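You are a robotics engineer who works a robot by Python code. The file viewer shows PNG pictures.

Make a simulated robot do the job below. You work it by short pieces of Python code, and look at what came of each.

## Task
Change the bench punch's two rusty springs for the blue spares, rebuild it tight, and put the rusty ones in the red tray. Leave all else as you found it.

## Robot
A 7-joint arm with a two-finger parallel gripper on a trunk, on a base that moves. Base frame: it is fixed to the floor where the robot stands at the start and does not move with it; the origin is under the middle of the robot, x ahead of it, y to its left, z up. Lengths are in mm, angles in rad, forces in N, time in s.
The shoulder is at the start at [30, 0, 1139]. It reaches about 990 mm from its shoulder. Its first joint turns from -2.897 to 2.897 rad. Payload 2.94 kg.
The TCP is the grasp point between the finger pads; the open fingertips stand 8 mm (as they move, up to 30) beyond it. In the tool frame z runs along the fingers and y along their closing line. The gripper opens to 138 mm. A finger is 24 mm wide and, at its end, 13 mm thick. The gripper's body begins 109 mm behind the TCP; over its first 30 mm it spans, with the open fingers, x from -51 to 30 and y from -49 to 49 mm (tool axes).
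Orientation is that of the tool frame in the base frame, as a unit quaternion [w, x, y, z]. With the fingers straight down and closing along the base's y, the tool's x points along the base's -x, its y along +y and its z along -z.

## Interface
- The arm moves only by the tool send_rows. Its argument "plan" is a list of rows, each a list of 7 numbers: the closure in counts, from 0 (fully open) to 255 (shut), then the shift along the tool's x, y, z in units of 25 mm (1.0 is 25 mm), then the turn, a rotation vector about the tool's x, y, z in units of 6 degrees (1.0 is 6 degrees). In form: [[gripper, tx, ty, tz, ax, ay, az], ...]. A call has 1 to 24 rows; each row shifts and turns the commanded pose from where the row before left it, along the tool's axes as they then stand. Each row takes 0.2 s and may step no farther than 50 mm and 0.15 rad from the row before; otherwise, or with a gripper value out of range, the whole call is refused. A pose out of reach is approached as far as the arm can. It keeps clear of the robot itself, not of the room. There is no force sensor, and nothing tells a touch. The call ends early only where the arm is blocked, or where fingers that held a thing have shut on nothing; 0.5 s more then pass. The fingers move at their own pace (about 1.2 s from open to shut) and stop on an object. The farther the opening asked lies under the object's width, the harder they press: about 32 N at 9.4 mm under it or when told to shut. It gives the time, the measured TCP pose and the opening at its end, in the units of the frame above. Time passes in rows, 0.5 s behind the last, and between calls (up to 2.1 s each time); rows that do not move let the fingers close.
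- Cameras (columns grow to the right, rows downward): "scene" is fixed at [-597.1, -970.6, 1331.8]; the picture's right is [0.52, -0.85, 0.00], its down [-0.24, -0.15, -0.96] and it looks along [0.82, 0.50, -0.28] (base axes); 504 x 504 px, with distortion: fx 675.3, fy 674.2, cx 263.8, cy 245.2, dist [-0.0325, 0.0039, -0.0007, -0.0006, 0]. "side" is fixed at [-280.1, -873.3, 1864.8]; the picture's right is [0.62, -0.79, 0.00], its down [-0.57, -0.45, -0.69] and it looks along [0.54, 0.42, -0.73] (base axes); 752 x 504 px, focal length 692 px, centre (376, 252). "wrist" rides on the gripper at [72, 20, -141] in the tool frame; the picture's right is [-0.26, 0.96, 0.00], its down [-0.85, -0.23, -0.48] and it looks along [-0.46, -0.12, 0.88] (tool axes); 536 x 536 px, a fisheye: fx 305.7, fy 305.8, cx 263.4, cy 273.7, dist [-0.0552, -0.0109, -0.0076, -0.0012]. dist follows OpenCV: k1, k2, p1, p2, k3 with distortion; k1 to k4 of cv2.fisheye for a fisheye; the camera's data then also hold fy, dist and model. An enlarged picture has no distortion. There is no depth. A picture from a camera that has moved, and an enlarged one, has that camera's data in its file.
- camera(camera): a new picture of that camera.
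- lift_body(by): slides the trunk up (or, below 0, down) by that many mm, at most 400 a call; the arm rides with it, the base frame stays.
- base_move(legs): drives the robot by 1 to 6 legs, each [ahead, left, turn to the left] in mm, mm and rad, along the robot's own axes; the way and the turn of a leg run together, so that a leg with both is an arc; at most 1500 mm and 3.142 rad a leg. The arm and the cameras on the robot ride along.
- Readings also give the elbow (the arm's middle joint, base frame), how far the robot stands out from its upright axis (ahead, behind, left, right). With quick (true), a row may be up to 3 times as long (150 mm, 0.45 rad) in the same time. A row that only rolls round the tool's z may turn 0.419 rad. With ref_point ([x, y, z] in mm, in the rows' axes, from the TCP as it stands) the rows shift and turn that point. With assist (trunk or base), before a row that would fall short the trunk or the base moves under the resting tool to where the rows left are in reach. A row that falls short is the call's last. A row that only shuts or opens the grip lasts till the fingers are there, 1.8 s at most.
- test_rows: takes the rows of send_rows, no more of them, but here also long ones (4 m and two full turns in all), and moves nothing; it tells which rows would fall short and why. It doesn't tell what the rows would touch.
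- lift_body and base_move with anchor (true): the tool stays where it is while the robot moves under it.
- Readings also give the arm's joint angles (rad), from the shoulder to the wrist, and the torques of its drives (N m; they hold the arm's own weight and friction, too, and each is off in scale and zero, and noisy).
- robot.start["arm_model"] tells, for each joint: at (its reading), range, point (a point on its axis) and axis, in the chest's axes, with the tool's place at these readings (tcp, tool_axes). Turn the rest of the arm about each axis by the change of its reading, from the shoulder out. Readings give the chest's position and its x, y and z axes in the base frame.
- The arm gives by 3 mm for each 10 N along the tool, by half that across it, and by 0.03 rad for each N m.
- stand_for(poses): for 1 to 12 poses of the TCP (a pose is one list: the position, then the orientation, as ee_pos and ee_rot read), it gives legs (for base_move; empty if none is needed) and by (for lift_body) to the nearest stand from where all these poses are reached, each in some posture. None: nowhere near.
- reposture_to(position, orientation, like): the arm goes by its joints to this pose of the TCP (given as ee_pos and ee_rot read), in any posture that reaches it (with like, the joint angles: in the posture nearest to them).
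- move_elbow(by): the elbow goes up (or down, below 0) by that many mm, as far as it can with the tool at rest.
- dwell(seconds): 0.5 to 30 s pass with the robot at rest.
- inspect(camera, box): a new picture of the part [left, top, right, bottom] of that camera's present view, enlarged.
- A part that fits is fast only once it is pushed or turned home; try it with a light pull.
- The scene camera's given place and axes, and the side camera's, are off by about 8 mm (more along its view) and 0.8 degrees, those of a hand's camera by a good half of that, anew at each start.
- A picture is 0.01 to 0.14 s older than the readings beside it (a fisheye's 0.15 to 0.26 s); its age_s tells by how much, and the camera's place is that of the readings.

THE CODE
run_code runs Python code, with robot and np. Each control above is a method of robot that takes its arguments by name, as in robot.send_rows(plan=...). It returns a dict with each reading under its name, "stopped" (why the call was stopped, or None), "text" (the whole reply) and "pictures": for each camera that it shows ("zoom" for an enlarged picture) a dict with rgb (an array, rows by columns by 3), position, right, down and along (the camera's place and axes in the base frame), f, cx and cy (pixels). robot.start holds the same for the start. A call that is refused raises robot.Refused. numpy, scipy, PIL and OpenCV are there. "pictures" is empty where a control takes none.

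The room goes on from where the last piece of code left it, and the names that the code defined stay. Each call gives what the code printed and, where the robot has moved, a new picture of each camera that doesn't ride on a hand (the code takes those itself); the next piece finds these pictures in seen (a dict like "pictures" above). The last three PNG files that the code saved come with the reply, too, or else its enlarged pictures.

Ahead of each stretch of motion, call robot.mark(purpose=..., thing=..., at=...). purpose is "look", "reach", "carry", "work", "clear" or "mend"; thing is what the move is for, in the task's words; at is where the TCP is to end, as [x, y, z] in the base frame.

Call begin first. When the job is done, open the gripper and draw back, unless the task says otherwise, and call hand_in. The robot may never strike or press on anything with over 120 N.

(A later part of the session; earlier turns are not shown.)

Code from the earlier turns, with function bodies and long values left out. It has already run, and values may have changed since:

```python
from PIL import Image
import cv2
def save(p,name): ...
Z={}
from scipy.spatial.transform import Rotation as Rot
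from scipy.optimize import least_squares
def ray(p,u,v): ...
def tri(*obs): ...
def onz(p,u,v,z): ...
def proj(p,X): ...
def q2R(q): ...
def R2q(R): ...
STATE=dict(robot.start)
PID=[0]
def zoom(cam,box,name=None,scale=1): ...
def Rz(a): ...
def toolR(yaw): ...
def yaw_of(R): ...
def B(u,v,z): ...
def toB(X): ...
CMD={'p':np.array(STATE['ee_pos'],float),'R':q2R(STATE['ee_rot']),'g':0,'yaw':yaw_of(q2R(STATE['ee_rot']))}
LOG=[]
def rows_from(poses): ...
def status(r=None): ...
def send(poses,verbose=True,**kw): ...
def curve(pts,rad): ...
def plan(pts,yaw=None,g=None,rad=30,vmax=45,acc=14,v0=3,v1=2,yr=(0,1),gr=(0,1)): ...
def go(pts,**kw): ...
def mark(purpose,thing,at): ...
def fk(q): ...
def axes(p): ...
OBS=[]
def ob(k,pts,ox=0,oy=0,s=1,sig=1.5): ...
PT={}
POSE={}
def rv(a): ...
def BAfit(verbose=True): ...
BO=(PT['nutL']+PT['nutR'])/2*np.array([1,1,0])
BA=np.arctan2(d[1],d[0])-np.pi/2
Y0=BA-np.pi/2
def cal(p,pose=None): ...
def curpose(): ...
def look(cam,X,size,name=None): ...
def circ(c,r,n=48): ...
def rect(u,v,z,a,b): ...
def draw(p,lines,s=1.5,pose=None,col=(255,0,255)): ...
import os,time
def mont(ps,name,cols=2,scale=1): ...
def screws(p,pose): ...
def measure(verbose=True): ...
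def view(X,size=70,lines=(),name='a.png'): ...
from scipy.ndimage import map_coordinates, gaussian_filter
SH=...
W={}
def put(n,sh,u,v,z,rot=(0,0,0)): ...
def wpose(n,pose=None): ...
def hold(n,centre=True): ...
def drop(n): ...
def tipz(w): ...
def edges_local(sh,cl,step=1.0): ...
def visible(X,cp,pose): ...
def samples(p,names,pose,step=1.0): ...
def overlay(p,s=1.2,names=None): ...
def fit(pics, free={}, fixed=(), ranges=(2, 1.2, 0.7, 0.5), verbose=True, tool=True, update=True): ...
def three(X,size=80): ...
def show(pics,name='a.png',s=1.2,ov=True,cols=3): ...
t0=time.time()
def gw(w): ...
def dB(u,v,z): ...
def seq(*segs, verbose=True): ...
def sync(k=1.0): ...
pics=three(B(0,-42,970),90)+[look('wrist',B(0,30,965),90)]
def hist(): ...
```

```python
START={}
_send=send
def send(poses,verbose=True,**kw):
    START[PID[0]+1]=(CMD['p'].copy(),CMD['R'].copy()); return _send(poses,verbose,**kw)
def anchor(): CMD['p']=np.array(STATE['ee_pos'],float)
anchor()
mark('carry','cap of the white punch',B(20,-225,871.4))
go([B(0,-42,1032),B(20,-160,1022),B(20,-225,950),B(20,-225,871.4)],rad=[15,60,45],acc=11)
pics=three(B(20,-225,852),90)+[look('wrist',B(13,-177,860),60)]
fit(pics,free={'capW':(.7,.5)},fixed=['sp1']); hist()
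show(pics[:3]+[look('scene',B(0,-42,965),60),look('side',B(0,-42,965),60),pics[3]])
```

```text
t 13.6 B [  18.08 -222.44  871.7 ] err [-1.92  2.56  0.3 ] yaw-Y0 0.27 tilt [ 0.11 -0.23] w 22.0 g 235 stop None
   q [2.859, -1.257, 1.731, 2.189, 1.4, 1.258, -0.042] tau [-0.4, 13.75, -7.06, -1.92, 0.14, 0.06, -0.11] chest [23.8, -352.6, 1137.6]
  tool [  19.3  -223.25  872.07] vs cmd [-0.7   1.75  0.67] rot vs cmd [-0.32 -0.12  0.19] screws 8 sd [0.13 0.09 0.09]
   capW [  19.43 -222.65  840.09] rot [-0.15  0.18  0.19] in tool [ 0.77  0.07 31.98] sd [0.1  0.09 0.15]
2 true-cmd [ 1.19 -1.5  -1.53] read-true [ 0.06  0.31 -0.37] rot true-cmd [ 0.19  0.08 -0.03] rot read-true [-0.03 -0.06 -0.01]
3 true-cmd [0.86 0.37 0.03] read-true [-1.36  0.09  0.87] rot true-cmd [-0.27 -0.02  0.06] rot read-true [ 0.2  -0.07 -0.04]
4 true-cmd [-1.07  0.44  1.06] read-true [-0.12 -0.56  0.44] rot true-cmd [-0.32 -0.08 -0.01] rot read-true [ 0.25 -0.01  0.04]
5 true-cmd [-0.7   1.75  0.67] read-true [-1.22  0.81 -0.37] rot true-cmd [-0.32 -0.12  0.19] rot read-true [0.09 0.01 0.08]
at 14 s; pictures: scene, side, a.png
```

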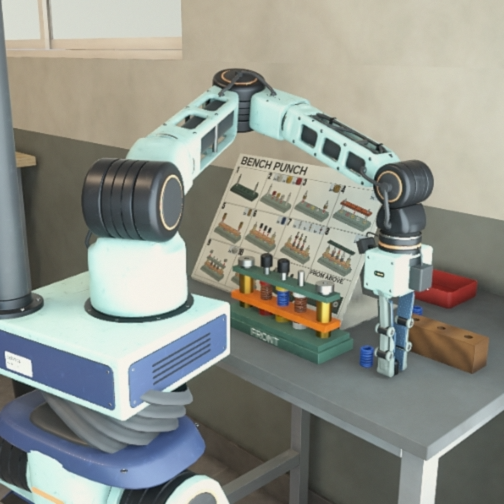

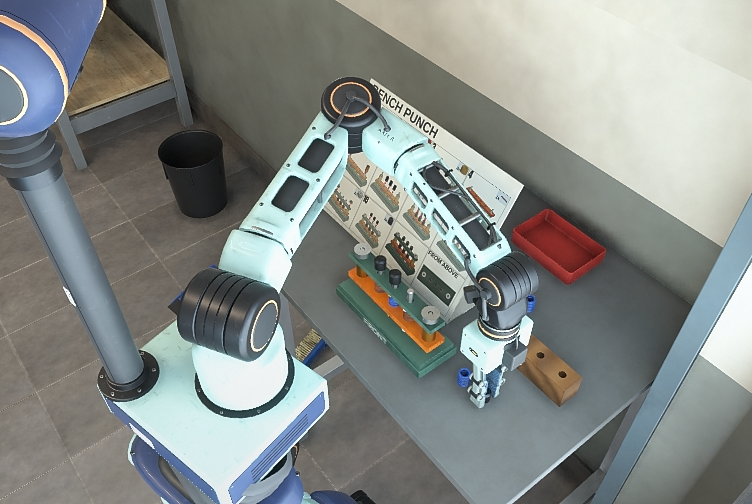

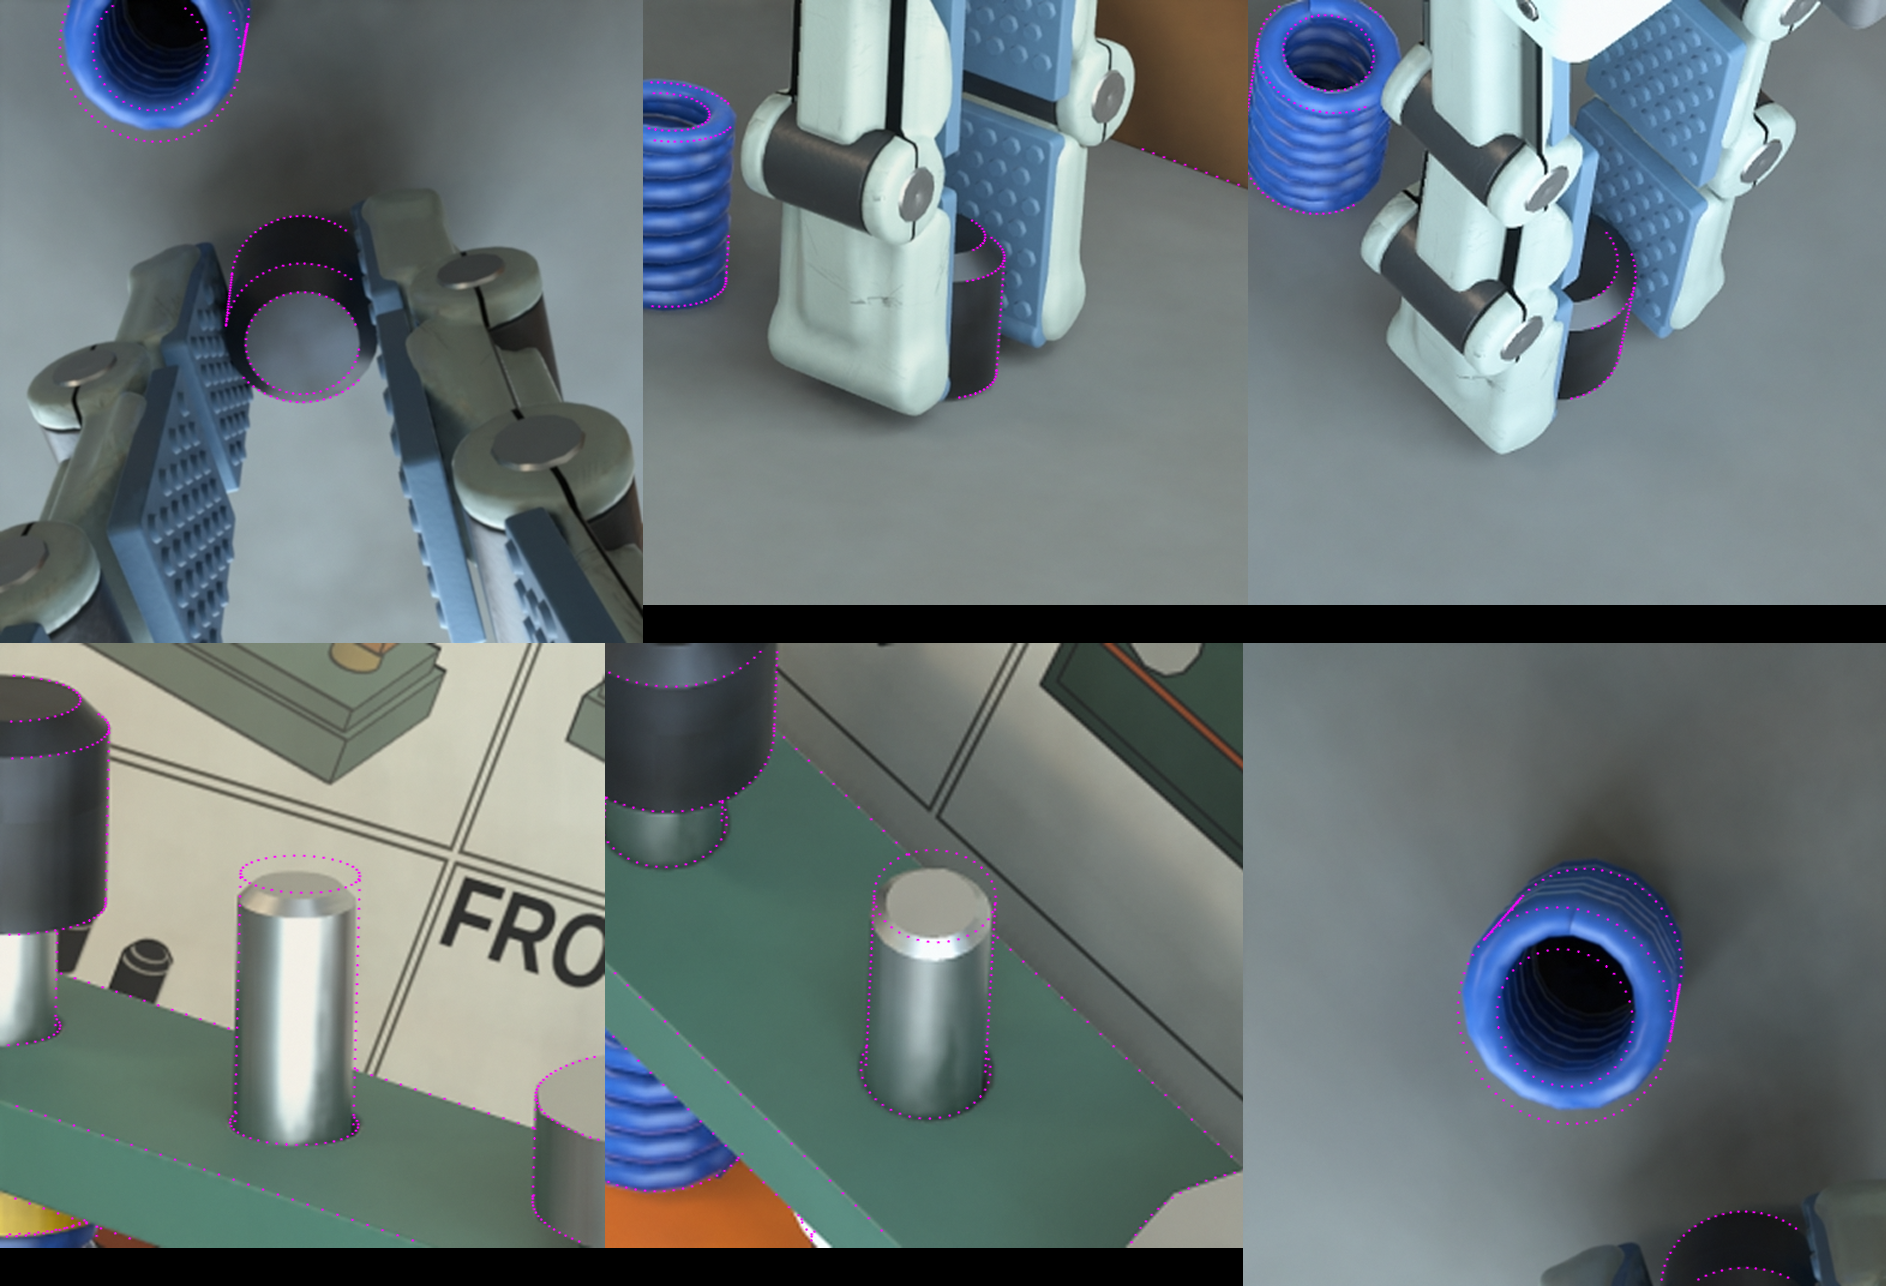

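```python
SH['punch']['prof']=[(6,-30),(6,0),(13,0),(13,8),(6,8),(6,42.3),(4.8,43.6)]
def pix(p,n,loc,ranges=(2.5,1.5,.8,.5)):
    pose=POSE.get(p['pid'],curpose());q=cal(p,pose);ss=samples(p,[n],pose,.7)
    if not ss: return None
    _,P,T=ss[0];op,oR=wpose(n,pose);g=gaussian_filter(np.sqrt(p['rgb'].astype(float)+10),(1,1,0))
    c0=op+oR@np.array(loc,float);vd=c0-q['position'];vd/=np.linalg.norm(vd);e1=np.cross(vd,q['down']);e1/=np.linalg.norm(e1);A=np.array([e1,np.cross(vd,e1)]);x=np.zeros(2)
    for rg in ranges:
        X=op+P@oR.T;uv=proj(q,X+x@A);t=proj(q,X+x@A+.1*T@oR.T)-uv;t/=np.linalg.norm(t,axis=1)[:,None];nr=t[:,::-1]*[1,-1]
        k=q['f']/np.mean((X-q['position'])@q['along']);o=np.arange(-int(rg*k*2)-2,int(rg*k*2)+3)*.5;I=0
        for dt in(-2,0,2):
            S=uv[:,None]+dt*t[:,None]+nr[:,None]*o[None,:,None]
            I=I+np.stack([map_coordinates(g[...,ch],[S[...,1],S[...,0]],order=1,mode='nearest') for ch in range(3)],-1)/3
        D=np.linalg.norm(I[:,2:]-I[:,:-2],axis=-1);oo=o[1:-1]
        pk=np.zeros_like(D,bool);pk[:,1:-1]=(D[:,1:-1]>=D[:,2:])&(D[:,1:-1]>=D[:,:-2])
        j=(D*pk*np.exp(-.5*(oo/(rg*k*.8))**2)).argmax(1);st=(D*pk)[np.arange(len(j)),j];e=uv+nr*oo[j][:,None];wt=np.minimum(1,st/.5)*(st>.12)
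        x=least_squares(lambda x:wt*((proj(q,X+x@A)-e)*nr).sum(1)/k,x,loss='cauchy',f_scale=rg/3).x
    return proj(q,c0+x@A),k,x,len(P)
TOPZ={'cap':22,'nut':16,'spring':28.8,'punch':43.6}
def addobs(n,ptname,cams=('wrist',),size=55):
    for cam in cams:
        op,oR=wpose(n);h=TOPZ[W[n]['sh']];key='k%d'%len(Z);p=look(cam,op+oR@[0,0,h-10],size,key);r=pix(p,n,(0,0,h))
        if r and r[3]>60: OBS.append((key,ptname,r[0][0],r[0][1],r[1]*(.2 if W[n]['sh']=='spring' else .1)));print('  obs',n,cam,r[2],r[3])
def addscrews():
    tp,tR=curpose()
    for cam in('scene','side'):
        key='k%d'%len(Z);p=look(cam,tp+tR@np.array([0,0,-144]),135,key)
        for q,Xt,e,k,n in screws(p,(tp,tR)):
            if n: OBS.append((key,n,e[0],e[1],.1*k))
addscrews(); addobs('sp1','sp1',('wrist','scene','side')); addobs('capW','capWpark',('wrist','scene','side'))
for n in('capY','capR','nutR','nutL','sp2'): addobs(n,n,('scene','side'))
BAfit()
def ik(p,R,q0,chest=None):
    c=np.array(STATE['chest position']);A=np.array(STATE['chest axes']).T
    def f(q):
        t,RR,_=fk(q);return np.r_[c+A@t-p,300*Rot.from_matrix(A@RR@R.T).as_rotvec(),1.0*(q[2]-q0[2])]
    return least_squares(f,np.array(q0,float)).x
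def fkw(q):
    c=np.array(STATE['chest position']);A=np.array(STATE['chest axes']).T;t,RR,pts=fk(q);return c+A@t,A@RR,[c+A@x for x in pts]
print('elbow',toB(STATE['elbow']))
qa=ik(B(10,-200,1080),toolR(Y0),[2.3,-.7,1.3,2,.7,1.2,.3]);qb=ik(B(0,0,1080),toolR(Y0),[.15,0,0,2.2,0,.9,1.7]);print(qa,qb)
for t in np.linspace(0,1,9):
    p,R,pts=fkw(qa+(qb-qa)*t);print(toB(p),np.degrees(np.arccos(-R[2,2])).round(1),toB(pts[3]))
```

```text
obs sp1 wrist [-0.39  1.21] 279
  obs sp1 scene [-0.05  0.41] 250
  obs sp1 side [-0.15 -0.03] 209
  obs capW wrist [ 0.03 -0.04] 190
  obs capW scene [-0.08  0.02] 88
  obs capW side [-0.15 -0.04] 89
  obs capY scene [-0.09  0.03] 243
  obs capY side [-0.08 -0.17] 277
  obs capR scene [-0.12  0.06] 244
  obs capR side [-0.03 -0.17] 276
  obs nutR scene [-0.04 -0.04] 341
  obs nutR side [-0.02 -0.03] 284
  obs nutL scene [-0.04  0.02] 342
  obs nutL side [ 0.09 -0.04] 296
  obs sp2 scene [-0.22  0.23] 110
  obs sp2 side [-0.19 -0.15] 288
rms 0.4816091501203859 {'F44.3': np.float64(28.594423740313893)}
[[  0.77  10.98  -2.42   1.83 -11.71 -10.21  -0.9 ]
 [ -4.11  -1.04  10.03   8.6   -3.73  -0.98  -0.4 ]
 [ -1.22  -0.57   1.94  -5.27   3.3    4.29  -0.42]]
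{0: array([-0.65, -0.48, -1.8 ,  0.37, -1.34,  0.6 ]), 1: array([ 0.41,  0.32,  0.25, -3.23,  1.23, -0.67]), 2: array([-0.54,  0.25,  0.16,  2.04,  2.56,  0.57]), 5: array([ 0.45, -0.47,  0.16,  0.53, -1.01,  1.1 ])}
T1 [  20.97  -47.43 -165.18]
T2 [ -21.01  -47.44 -165.17]
T3 [  21.    -47.44 -123.23]
T4 [ -20.95  -47.44 -123.2 ]
TG [   6.58  -48.09 -144.17]
barBL [ 16.19 114.61 945.85]
barBR [  15.99 -114.66  945.86]
barFL [-17.5  114.56 945.85]
barFR [ -16.97 -114.31  945.87]
bkBL [ 151.93 -164.7   888.96]
bkBR [ 151.63 -314.01  888.92]
bkFL [ 108.22 -164.83  888.91]
bkFR [ 108.34 -314.04  888.93]
capR [ -0.48  42.3  981.34]
capW [ -0.48 -41.78 981.37]
capWpark [  18.83 -222.35  862.08]
capY [ -0.47   0.24 981.37]
foot [266.98 -61.81 842.32]
h1 [ 130.08 -189.33  888.95]
h2 [ 129.93 -239.55  888.99]
h3 [ 129.77 -289.5   888.99]
nutL [ -0.57  95.31 961.8 ]
nutR [ -0.4  -94.72 961.81]
shBL [ 74.1  359.06 842.48]
shTL [ 221.66  358.24 1104.1 ]
shTR [ 223.61  -64.46 1105.22]
sp1 [  12.88 -176.75  868.41]
sp2 [ 223.75 -130.39  868.4 ]
elbow [  -2.24  117.36 1247.8 ]
[ 2.64 -0.92  1.3   2.06  0.88  1.48  0.21] [ 0.15 -0.1   0.    2.2   0.    1.04  1.67]
code21:43: RuntimeWarning: invalid value encountered in arccos
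  p,R,pts=fkw(qa+(qb-qa)*t);print(toB(p),np.degrees(np.arccos(-R[2,2])).round(1),toB(pts[3]))
[  10. -200. 1080.] nan [ -88.56  137.42 1363.45]
[  16.09 -153.91 1127.8 ] 5.6 [-165.96  175.33 1394.69]
[  11.14 -116.9  1162.67] 9.6 [-244.71  181.31 1422.27]
[   2.43  -90.69 1182.33] 12.1 [-312.37  159.07 1445.84]
[  -4.03  -72.64 1186.04] 12.8 [-359.44  116.91 1465.17]
[  -5.64  -57.76 1174.68] 11.9 [-380.98   66.01 1480.13]
[  -3.48  -41.55 1150.64] 9.3 [-377.21   18.23 1490.72]
[  -0.66  -22.01 1117.59] 5.3 [-353.29  -16.13 1497.02]
[  -0.   -0. 1080.] nan [-318.04  -30.17 1499.21]
at 14 s; pictures: 151_zoom.png, 152_zoom.png, 153_zoom.png
```

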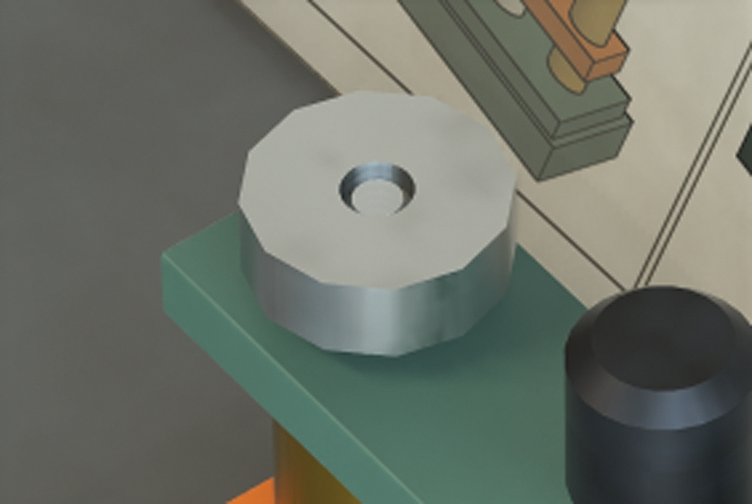

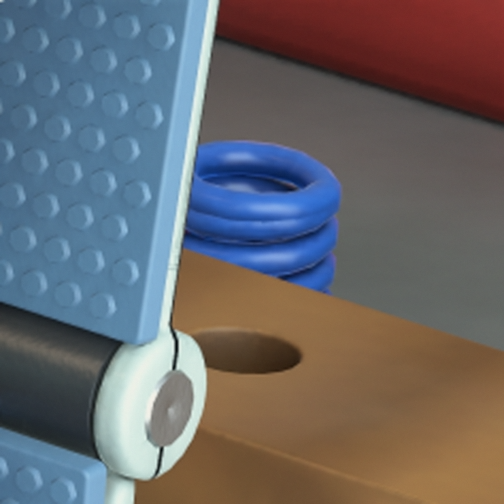

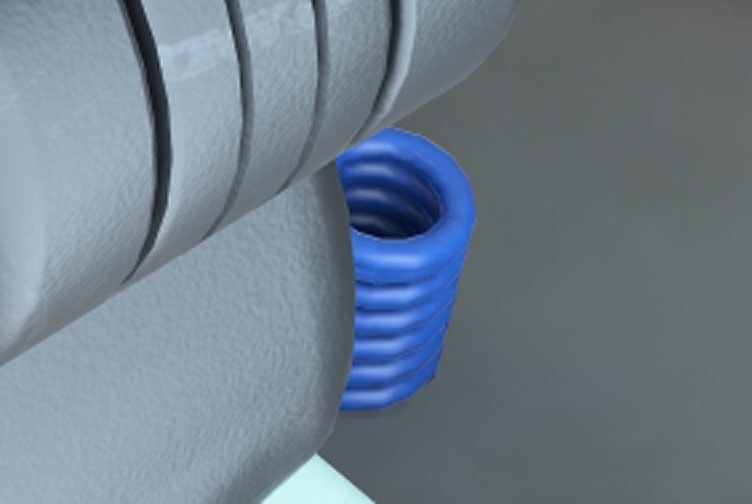

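```python
def rebase():
    global BO,BA,Y0
    old={n:(toB(o['p']),Rz(BA).T@o['R']) for n,o in W.items()}
    BO=(PT['nutL']+PT['nutR'])/2-np.array([0,0,962]); d=PT['nutL']-PT['nutR']; BA=np.arctan2(d[1],d[0])-np.pi/2; Y0=BA-np.pi/2
    for n,(p,R) in old.items(): W[n]['p'],W[n]['R']=B(*p),Rz(BA)@R
rebase()
ZT=839.9
for n in('sp1','sp2'): put(n,'spring',*toB(PT[n])[:2],ZT)
put('block','block',*toB(PT['h2'])[:2],839.7,(0,0,-.18)); put('capW','cap',*toB(PT['capWpark'])[:2],ZT)
sync()
mark('clear','cap of the white punch',B(15,-200,1065))
h=toB(CMD['p'])
seq(('grip',gw(40)),('go',[B(h[0],h[1],960),B(15,-200,1065)],dict(rad=50)))
qb=ik(B(0,0,1060),toolR(Y0),[.15,0,0,2.2,0,.9,1.7])
mark('reach','cap of the yellow punch',B(0,0,991))
r=robot.reposture_to(position=[float(x) for x in B(0,0,1060)],orientation=[float(x) for x in R2q(toolR(Y0))],like=[float(x) for x in qb])
STATE.update(r);PID[0]+=1;CMD.update(p=B(0,0,1060),R=toolR(Y0),yaw=Y0);LOG.append((dict(CMD),{k:v for k,v in r.items() if k!='pictures'}));status()
pics=[look('wrist',B(0,20,975),100),look('wrist',B(0,-70,960),100),look('wrist',B(0,95,960),60)]
fit(pics,fixed=['capY','capR','bar','nutR','nutL']);hist()
show(pics[:2]+[look('scene',B(19,-222,850),70)])
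```

```text
t 16.2 B [  14.85 -201.68 1062.69] err [-0.15 -1.68 -2.31] yaw-Y0 0.13 tilt [ 0.02 -0.16] w 40.2 g 180 stop None
   q [2.674, -1.002, 1.316, 2.068, 0.956, 1.497, 0.161] tau [-0.47, 11.63, -5.95, -5.05, 0.02, 0.07, -0.08] chest [23.4, -352.4, 1137.5]
t 21.7 B [   0.23   -0.16 1059.09] err [ 0.23 -0.16 -0.91] yaw-Y0 -0.12 tilt [0.14 0.18] w 40.2 g 180 stop None
   q [0.281, -0.075, 0.124, 2.243, 0.014, 0.97, 1.653] tau [-0.9, -7.52, 1.27, -6.59, 0.1, -0.08, -0.11] chest [23.5, -352.2, 1137.5]
  tool [  -0.64   -0.23 1059.43] vs cmd [-0.64 -0.23 -0.57] rot vs cmd [-0.03 -0.26 -0.19] screws 8 sd [0.04 0.03 0.06]
2 true-cmd [ 0.67 -1.08 -1.74] read-true [ 0.58 -0.11 -0.16] rot true-cmd [ 0.31  0.14 -0.07] rot read-true [-0.15 -0.12  0.03]
3 true-cmd [0.86 0.37 0.03] read-true [-1.36  0.09  0.87] rot true-cmd [-0.27 -0.02  0.06] rot read-true [ 0.2  -0.07 -0.04]
4 true-cmd [-1.07  0.44  1.06] read-true [-0.12 -0.56  0.44] rot true-cmd [-0.32 -0.08 -0.01] rot read-true [ 0.25 -0.01  0.04]
5 true-cmd [-1.37  2.21  0.46] read-true [-0.55  0.35 -0.16] rot true-cmd [-0.29 -0.08  0.21] rot read-true [ 0.06 -0.03  0.06]
7 true-cmd [-0.64 -0.23 -0.57] read-true [ 0.88  0.06 -0.34] rot true-cmd [-0.03 -0.26 -0.19] rot read-true [0.21 0.11 0.07]
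at 22 s; pictures: scene, side, a.png
```

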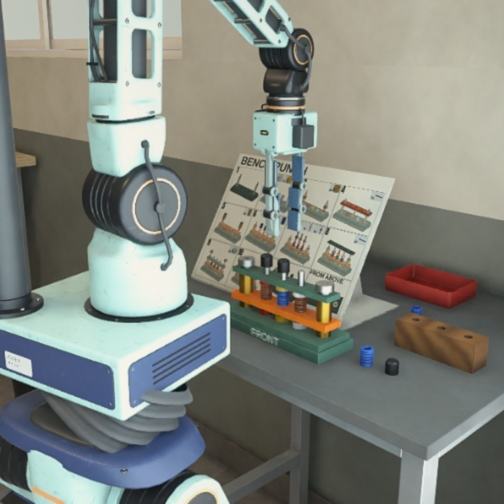

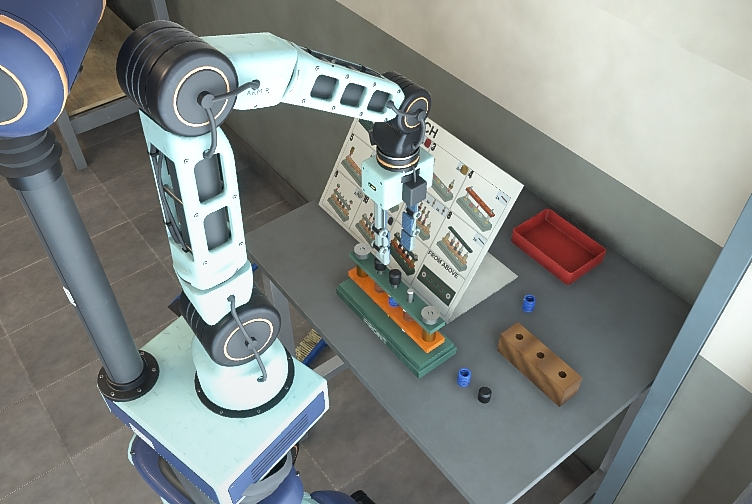

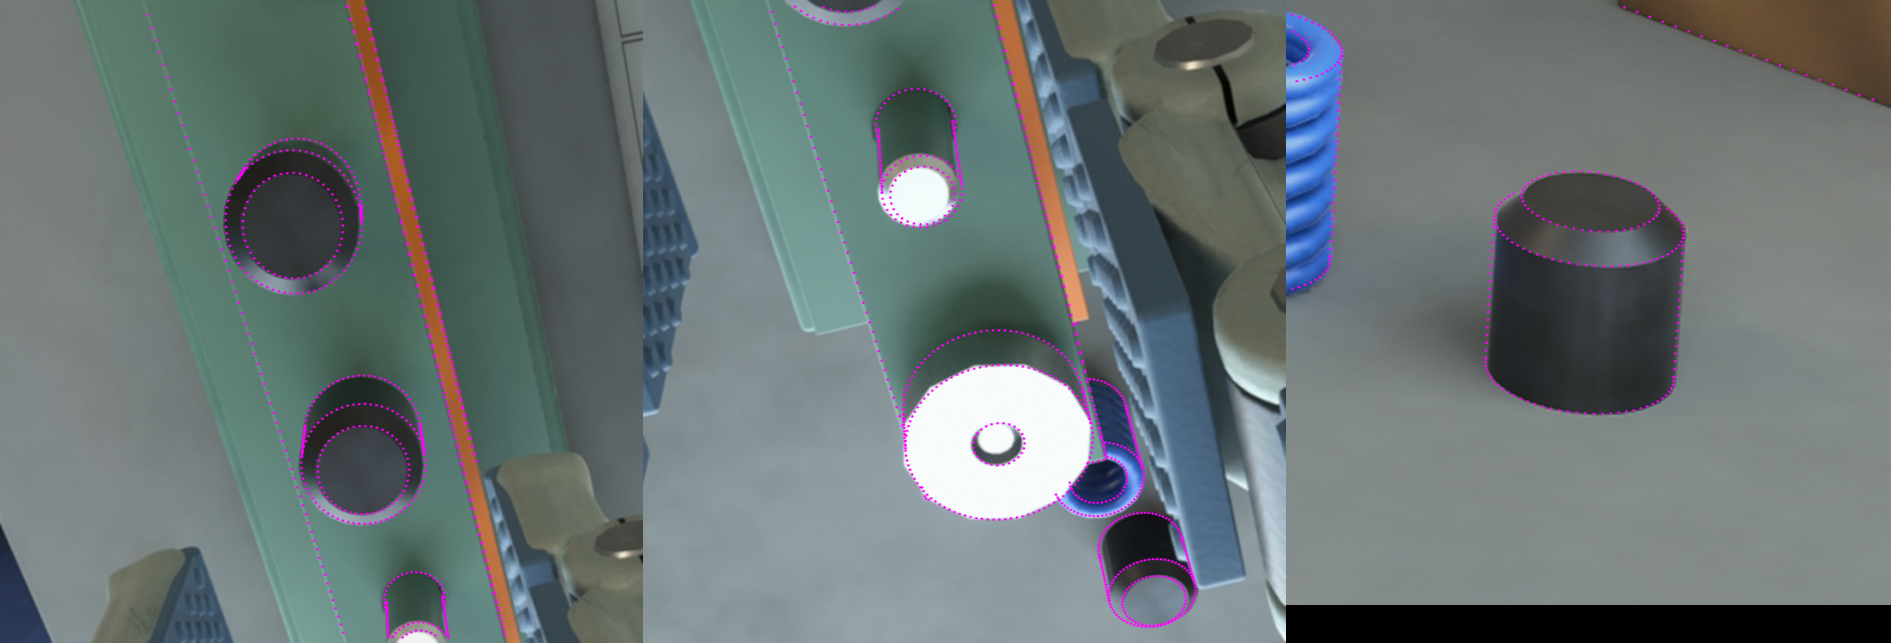

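```python
addscrews()
for n,pn in(('capY','capY'),('capR','capR'),('nutR','nutR'),('nutL','nutL'),('capW','capWpark'),('sp2','sp2')): addobs(n,pn)
go([B(0,0,991)],vmax=22)
def hist(k=3):
    for i,(c,r) in enumerate(LOG):
        pid=i+2
        if pid in POSE and i>=len(LOG)-k: print(pid,'true-cmd',(POSE[pid][0]-c['p'])@Rz(BA),'read-true',(np.array(r['ee_pos'])-POSE[pid][0])@Rz(BA),'rot true-cmd',np.degrees(Rot.from_matrix(POSE[pid][1]@c['R'].T).as_rotvec())@Rz(BA),'rot read-true',np.degrees(Rot.from_matrix(q2R(r['ee_rot'])@POSE[pid][1].T).as_rotvec())@Rz(BA))
pics=[look('wrist',B(0,20,975),90),look('wrist',B(0,-70,960),100),look('wrist',B(0,95,960),60)]
fit(pics,fixed=['capY','capR','bar','nutR','nutL']);hist()
addscrews()
for n in('capY','capR','nutR','nutL'): addobs(n,n)
show(pics)
```

```text
obs capY wrist [ 0.39 -0.18] 273
  obs capR wrist [ 0.33 -0.26] 267
  obs nutR wrist [0.29 0.02] 280
  obs nutL wrist [0.2  0.11] 262
  obs capW wrist [-0.78  0.08] 276
  obs sp2 wrist [-0.42 -0.75] 287
t 23.1 B [ -0.64   0.03 990.99] err [-0.64  0.03 -0.01] yaw-Y0 -0.12 tilt [0.14 0.18] w 40.2 g 180 stop None
   q [0.274, 0.056, 0.124, 2.34, -0.005, 0.745, 1.674] tau [-1.06, -9.14, 1.61, -5.61, 0.07, -0.1, -0.07] chest [23.7, -352.3, 1137.5]
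  tool [ -0.95   0.47 990.11] vs cmd [-0.95  0.47 -0.89] rot vs cmd [ 0.18  0.13 -0.2 ] screws 8 sd [0.02 0.03 0.06]
7 true-cmd [-0.64 -0.23 -0.57] read-true [ 0.88  0.06 -0.34] rot true-cmd [-0.03 -0.26 -0.19] rot read-true [0.21 0.11 0.07]
8 true-cmd [-0.95  0.47 -0.89] read-true [ 0.31 -0.43  0.88] rot true-cmd [ 0.18  0.13 -0.2 ] rot read-true [ 0.   -0.27  0.08]
  obs capY wrist [ 0.18 -0.17] 273
  obs capR wrist [ 0.13 -0.33] 267
  obs nutR wrist [0.27 0.31] 285
  obs nutL wrist [-0.01 -0.03] 261
at 23 s; pictures: scene, side, a.png
```

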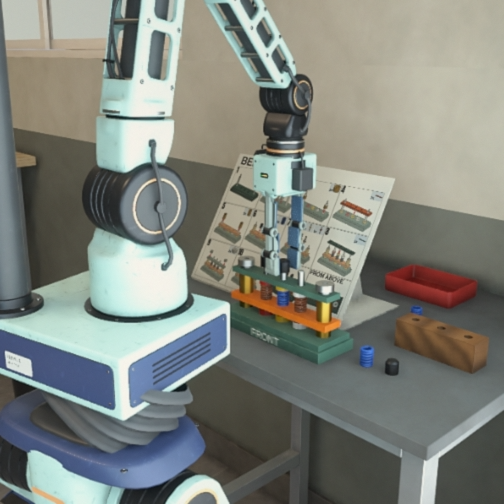

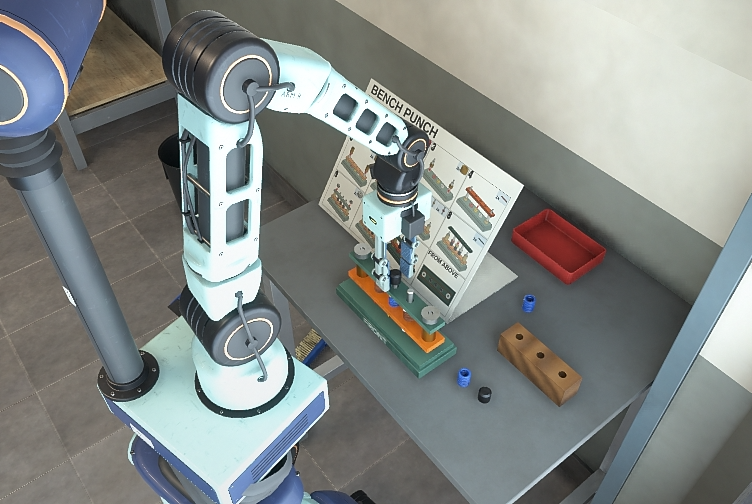

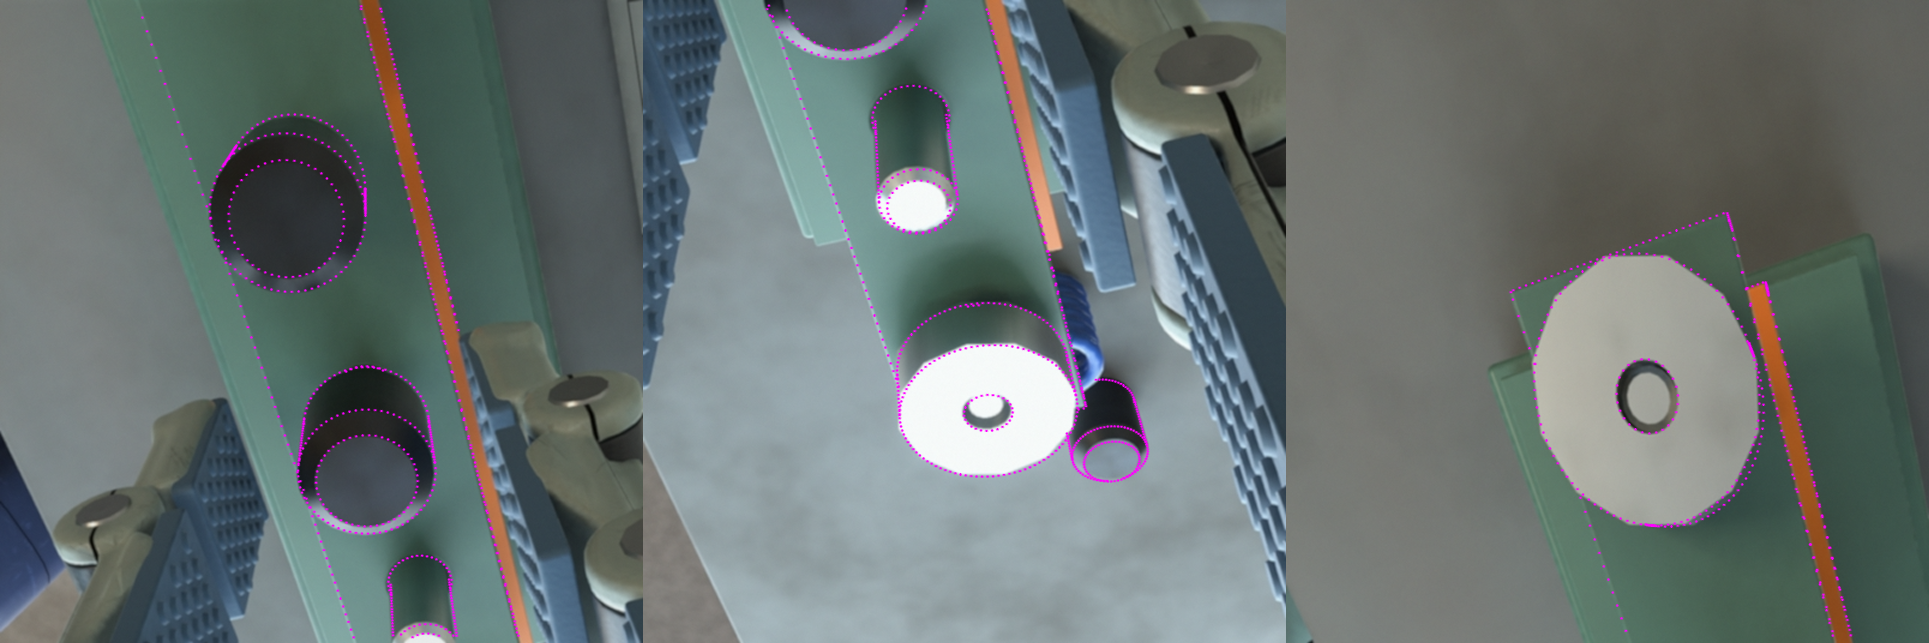

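```python
BAfit(); rebase(); hist(); Image.new('RGB',(8,8)).save('a.png')
```

```text
rms 0.5741893878237375 {'F44.3': np.float64(29.0514581554313)}
  big ('k38', 'sp1') [-0.76  3.17]
  big ('k61', 'sp2') [-0.3  -2.34]
[[  1.36  10.98  -2.53   1.52 -11.77  -9.8   -1.27]
 [ -3.73  -1.43   9.8    8.48  -3.96  -0.66  -0.2 ]
 [ -0.75   0.08   1.81  -7.03   1.06   3.6    2.95]]
{0: array([-0.53, -0.37, -1.56, -1.17, -0.51,  0.92]), 1: array([ 0.47,  0.52,  0.4 , -4.77,  1.78, -1.25]), 2: array([-0.19,  0.01,  0.26,  1.95,  2.97, -0.47]), 5: array([ 0.63, -0.53,  0.15,  1.68, -0.33,  0.2 ]), 7: array([-0.54, -0.13,  0.45, -2.08, -2.76,  1.91]), 8: array([-0.08,  0.2 , -0.8 ,  5.66,  0.1 ,  0.54])}
T1 [  20.97  -47.64 -164.78]
T2 [ -21.    -47.66 -164.76]
T3 [  20.99  -47.65 -122.85]
T4 [ -20.96  -47.65 -122.82]
TG [   6.57  -48.29 -143.78]
barBL [ 16.9  114.11 945.74]
barBR [  16.47 -115.16  945.73]
barFL [-16.78 114.05 945.74]
barFR [ -16.42 -114.79  945.75]
bkBL [ 152.21 -165.33  888.75]
bkBR [ 151.87 -314.53  888.71]
bkFL [ 108.58 -165.43  888.69]
bkFR [ 108.67 -314.56  888.72]
capR [  0.21  41.84 981.19]
capW [  0.2  -42.26 981.19]
capWpark [  19.43 -222.7   861.75]
capY [  0.19  -0.18 981.19]
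foot [267.53 -62.49 842.  ]
h1 [ 130.42 -189.94  888.74]
h2 [ 130.24 -240.1   888.77]
h3 [ 130.06 -290.    888.78]
nutL [  0.21  94.9  961.62]
nutR [  0.09 -95.19 961.66]
shBL [ 75.06 358.56 842.29]
shTL [ 222.63  357.45 1103.9 ]
shTR [ 224.18  -65.19 1104.97]
sp1 [  13.34 -177.2   868.37]
sp2 [ 223.77 -131.41  868.46]
7 true-cmd [-0.26 -0.42 -0.46] read-true [ 0.49  0.26 -0.45] rot true-cmd [ 0.02 -0.26 -0.23] rot read-true [0.16 0.12 0.11]
8 true-cmd [-0.77  0.21 -0.81] read-true [ 0.13 -0.18  0.8 ] rot true-cmd [ 0.19  0.18 -0.15] rot read-true [-0.01 -0.32  0.03]
at 23 s; pictures: a.png
```

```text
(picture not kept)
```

```python
ZT=840.1
for n in('sp1','sp2'): put(n,'spring',*toB(PT[n])[:2],ZT)
put('block','block',*toB(PT['h2'])[:2],839.7,(0,0,-.18)); put('capW','cap',*toB(PT['capWpark'])[:2],ZT)
old=pics
fit(old,fixed=['capY','capR','nutR','nutL'])
pics=[look('wrist',B(0,20,975),90),look('wrist',B(0,-70,960),100),look('wrist',B(0,95,960),60)]
fit(pics,fixed=['capY','capR','nutR','nutL'])
tp,tR=curpose();ims=[]
for cam in('scene','side'):
    p=look(cam,tp+tR@np.array([0,0,-144]),135);im=p['rgb'].copy()
    for q,Xt,e,k,n in screws(p,(tp,tR)): print(cam,n,(proj(q,tp+tR@Xt)-e)/k); cv2.circle(im,tuple(np.round(e).astype(int).tolist()),2,(255,0,0),-1)
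    ims.append(im)
mont(ims,'a.png')
print([ (o[1],round(o[2],1),round(o[3],1)) for o in OBS[-12:-4]])
```

```text
tool [ -0.84   0.48 990.51] vs cmd [-0.69  0.34 -0.85] rot vs cmd [ 0.18  0.18 -0.13] screws 8 sd [0.03 0.03 0.06]
  tool [ -0.84   0.49 990.51] vs cmd [-0.69  0.35 -0.85] rot vs cmd [ 0.18  0.18 -0.11] screws 8 sd [0.03 0.03 0.06]
scene T1 [-0.03 -0.01]
scene T2 [0.03 0.04]
scene T3 [-0.12 -0.06]
scene T4 [-0.09  0.02]
side T1 [-0.  -0.1]
side T2 [ 0.03 -0.06]
side T3 [-0.12 -0.03]
side T4 [-0.07  0.01]
[('T1', np.float64(71.5), np.float64(186.1)), ('T2', np.float64(183.8), np.float64(206.0)), ('T3', np.float64(70.7), np.float64(343.3)), ('T4', np.float64(181.7), np.float64(366.9)), ('T1', np.float64(185.4), np.float64(225.6)), ('T2', np.float64(283.7), np.float64(312.8)), ('T3', np.float64(187.4), np.float64(340.5)), ('T4', np.float64(282.8), np.float64(427.6))]
at 23 s; pictures: a.png
```

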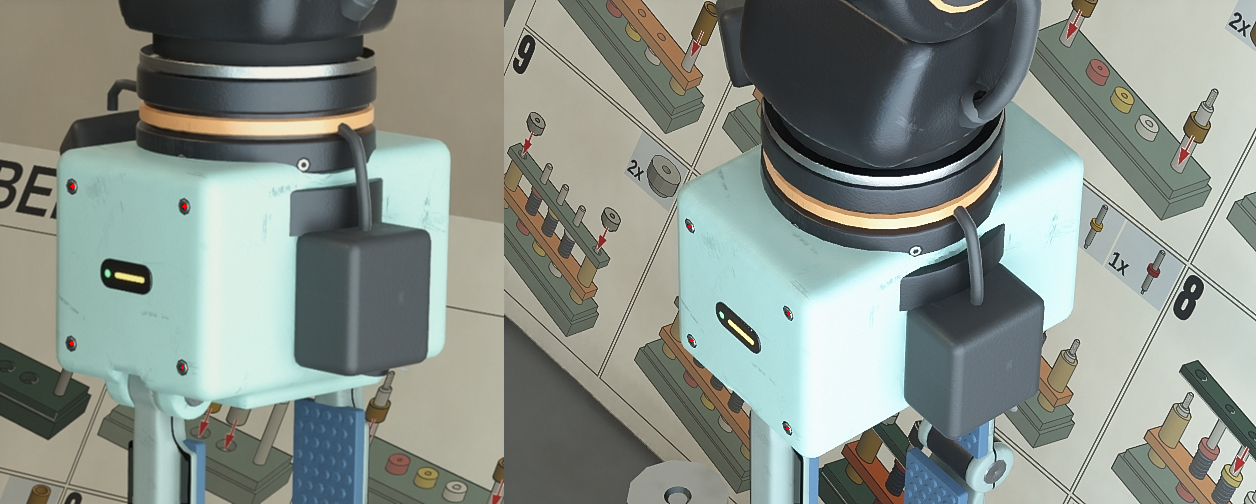

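```python
def off(): return CMD['p']-curpose()[0]
def line(p0,p1,n,g,R=None): return [(p0+(p1-p0)*(i+1)/n,CMD['R'] if R is None else R,g) for i in range(n)]
def RH(): return toolR(Y0).T@Rz(BA)
def cap_off(n,v,park):
    o=off(); a=B(0,v,991)+o
    mark('work',NAME[n],B(0,v,1000))
    seq(('poses',[(a,CMD['R'],gw(11))]),('grip',gw(10)),('poses',line(a,a+[0,0,9],3,gw(10))))
    W[n]['held']=(np.array([0,0,31.5]),RH())
    P=measure(); assert STATE['gripper_width']>19 and toB(P[0])[2]>998
    mark('carry',NAME[n],B(*park,871.4))
    go([B(0,v,1034)+o,B(10,park[1]+75,1028),B(*park,950),B(*park,871.4)],rad=[15,60,45],acc=11)
    pics=three(B(*park,852),90)+[look('wrist',B(park[0],park[1]+65,860),90)]
    fit(pics,free={n:(.7,.5)},fixed=[k for k in('sp1','capW','capY') if k!=n]); hist(2)
    show(pics[:3])
NAME={'capW':'cap of the white punch','capY':'cap of the yellow punch','capR':'cap of the red punch','nutR':'right nut','nutL':'left nut','bar':'top bar','punW':'white punch','punR':'red punch','sprW':'rusty spring','sprR':'rusty spring','sp1':'blue spare spring','sp2':'blue spare spring'}
cap_off('capY',0,(20,-263))
```

```text
t 24.4 B [   0.74    0.24 1001.75] err [0.05 0.59 0.9 ] yaw-Y0 -0.08 tilt [0.14 0.18] w 22.1 g 235 stop None
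   q [0.274, 0.037, 0.124, 2.325, -0.002, 0.778, 1.67] tau [-0.85, -8.91, 1.66, -6.43, 0.07, -0.08, -0.08] chest [23.5, -352.3, 1137.5]
  seen 8 rms 0.37 B [   1.02    0.37 1000.67] vs cmd [ 0.34  0.72 -0.19] vs read [ 0.29  0.13 -1.09] rot vs cmd (deg, bench) [ 0.15 -0.11 -0.14]
t 27.8 B [  20.14 -262.94  872.35] err [0.14 0.06 0.95] yaw-Y0 -0.15 tilt [0. 0.] w 22.1 g 235 stop None
   q [0.712, 0.529, -0.164, 2.114, 0.168, 0.511, 0.819] tau [-0.71, -15.56, 1.03, -4.98, 0.05, 0.09, -0.08] chest [23.7, -352.5, 1137.5]
  tool [  18.65 -263.08  872.54] vs cmd [-1.35 -0.08  1.14] rot vs cmd [ 0.07  0.13 -0.09] screws 8 sd [0.06 0.05 0.22]
   capY [  18.66 -263.74  840.65] rot [-0.02  0.02 -0.06] in tool [-0.69  0.08 31.88] sd [0.12 0.1  0.2 ]
9 true-cmd [ 0.34  0.72 -0.19] read-true [-0.29 -0.13  1.09] rot true-cmd [ 0.15 -0.11 -0.14] rot read-true [ 0.03 -0.03  0.02]
10 true-cmd [-1.35 -0.08  1.14] read-true [ 1.49  0.15 -0.19] rot true-cmd [ 0.07  0.13 -0.09] rot read-true [-0.07 -0.13 -0.1 ]
at 28 s; pictures: scene, side, a.png
```

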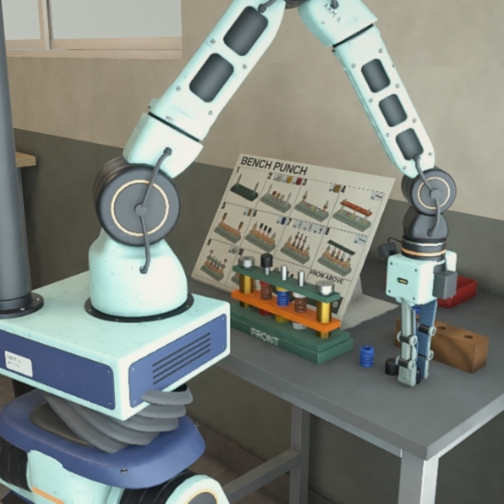

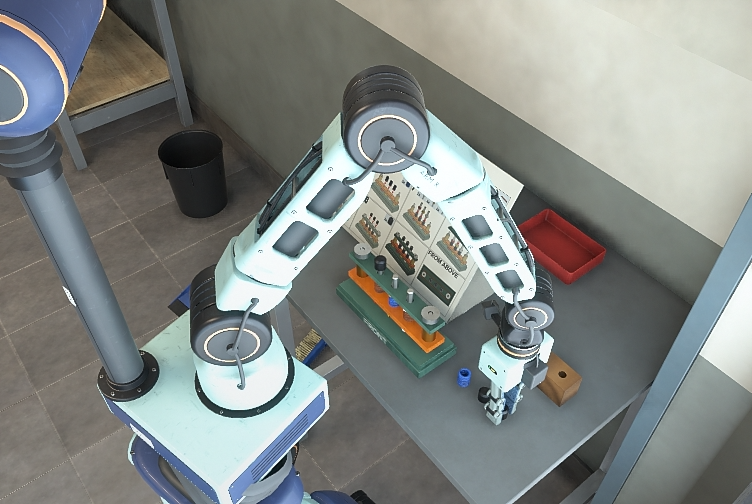

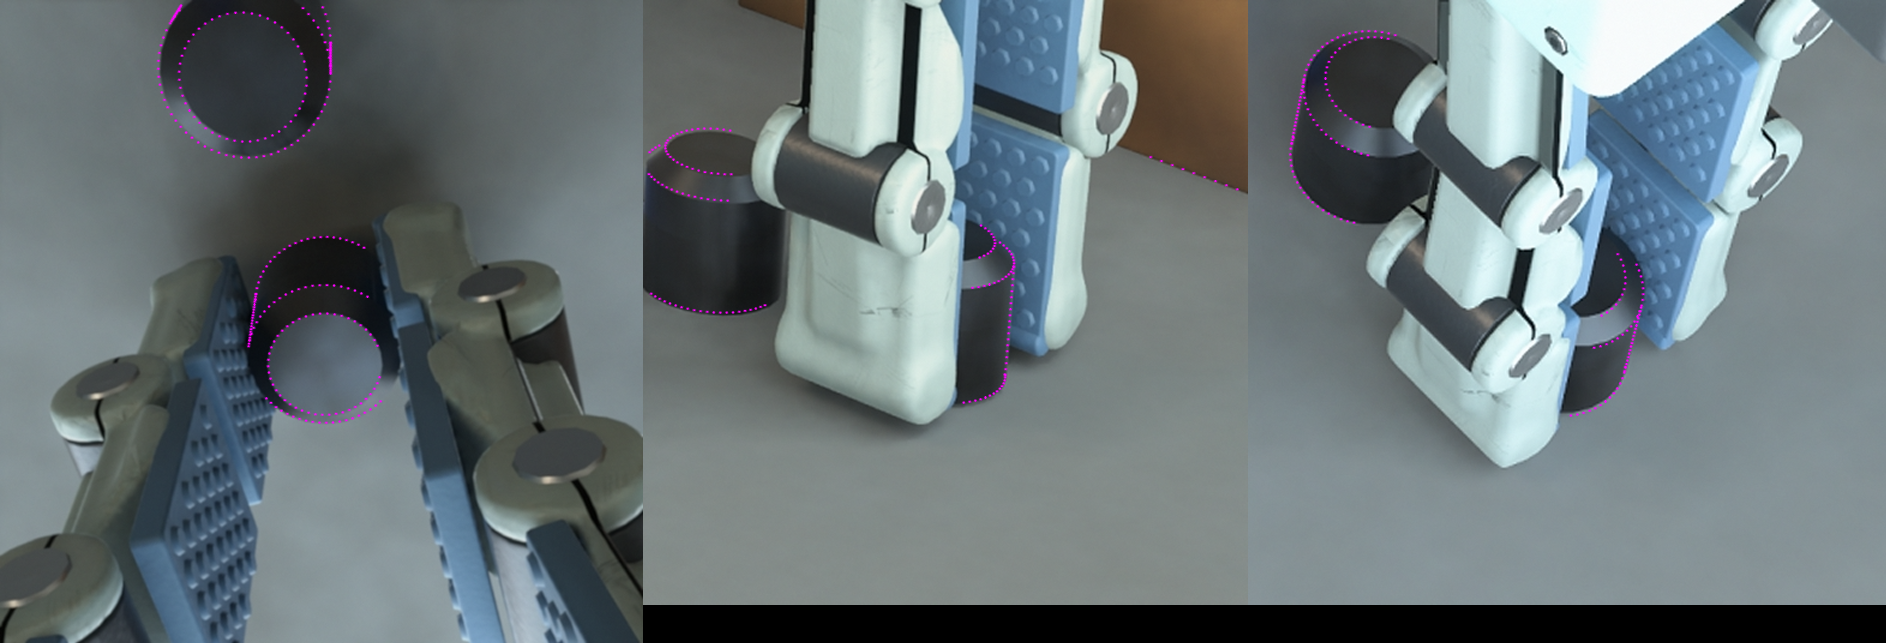

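```python
addscrews(); addobs('capW','capWpark'); addobs('sp1','sp1')
def settle(n,z=None):
    drop(n); b=toB(W[n]['p']); a=Rot.from_matrix(Rz(BA).T@W[n]['R']).as_rotvec()[2]
    put(n,W[n]['sh'],b[0],b[1],ZT if z is None else z,(0,0,np.degrees(a)))
def here(z): b=toB(CMD['p']); return B(b[0],b[1],z)
def release(n,w,z=None):
    settle(n,z); mark('clear',NAME[n],CMD['p']); seq(('grip',gw(w)),verbose=False)
release('capY',40)
mark('reach',NAME['capR'],B(0,42,991))
go([here(965),B(10,-160,1035),B(0,42,1042),B(0,42,991)],rad=[45,60,22],acc=11)
pics=[look('wrist',B(0,65,970),90),look('wrist',B(0,-20,960),100)]+[look(c,wpose('capY')[0]+[0,0,11],60) for c in('scene','side')]
fit(pics,free={'capY':((1,1,.1),.01)},fixed=['capR','nutL','punY','punW']);hist(2)
show(pics[:3])
```

```text
obs capW wrist [-0.09 -0.01] 267
  obs sp1 wrist [ 0.23 -0.65] 278
t 32.3 B [ -2.07  41.36 990.85] err [-2.07 -0.64 -0.15] yaw-Y0 -0.15 tilt [0. 0.] w 40.6 g 180 stop None
   q [0.178, 0.073, 0.162, 2.321, -0.017, 0.749, 1.815] tau [-0.62, -8.51, 1.05, -6.49, -0.02, 0.1, -0.12] chest [23.6, -352.3, 1137.4]
  tool [ -0.95  41.54 990.  ] vs cmd [-0.95 -0.46 -1.  ] rot vs cmd [-0.09  0.   -0.14] screws 8 sd [0.03 0.03 0.06]
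   capY [  19.39 -263.77  839.85] rot [ 0.   -0.   -0.06] in tool [-305.03   20.91  150.63] sd [0.07 0.05 0.08]
12 true-cmd [-0.95 -0.46 -1.  ] read-true [-1.12 -0.17  0.85] rot true-cmd [-0.09  0.   -0.14] rot read-true [ 0.09 -0.   -0.05]
at 32 s; pictures: scene, side, a.png
```

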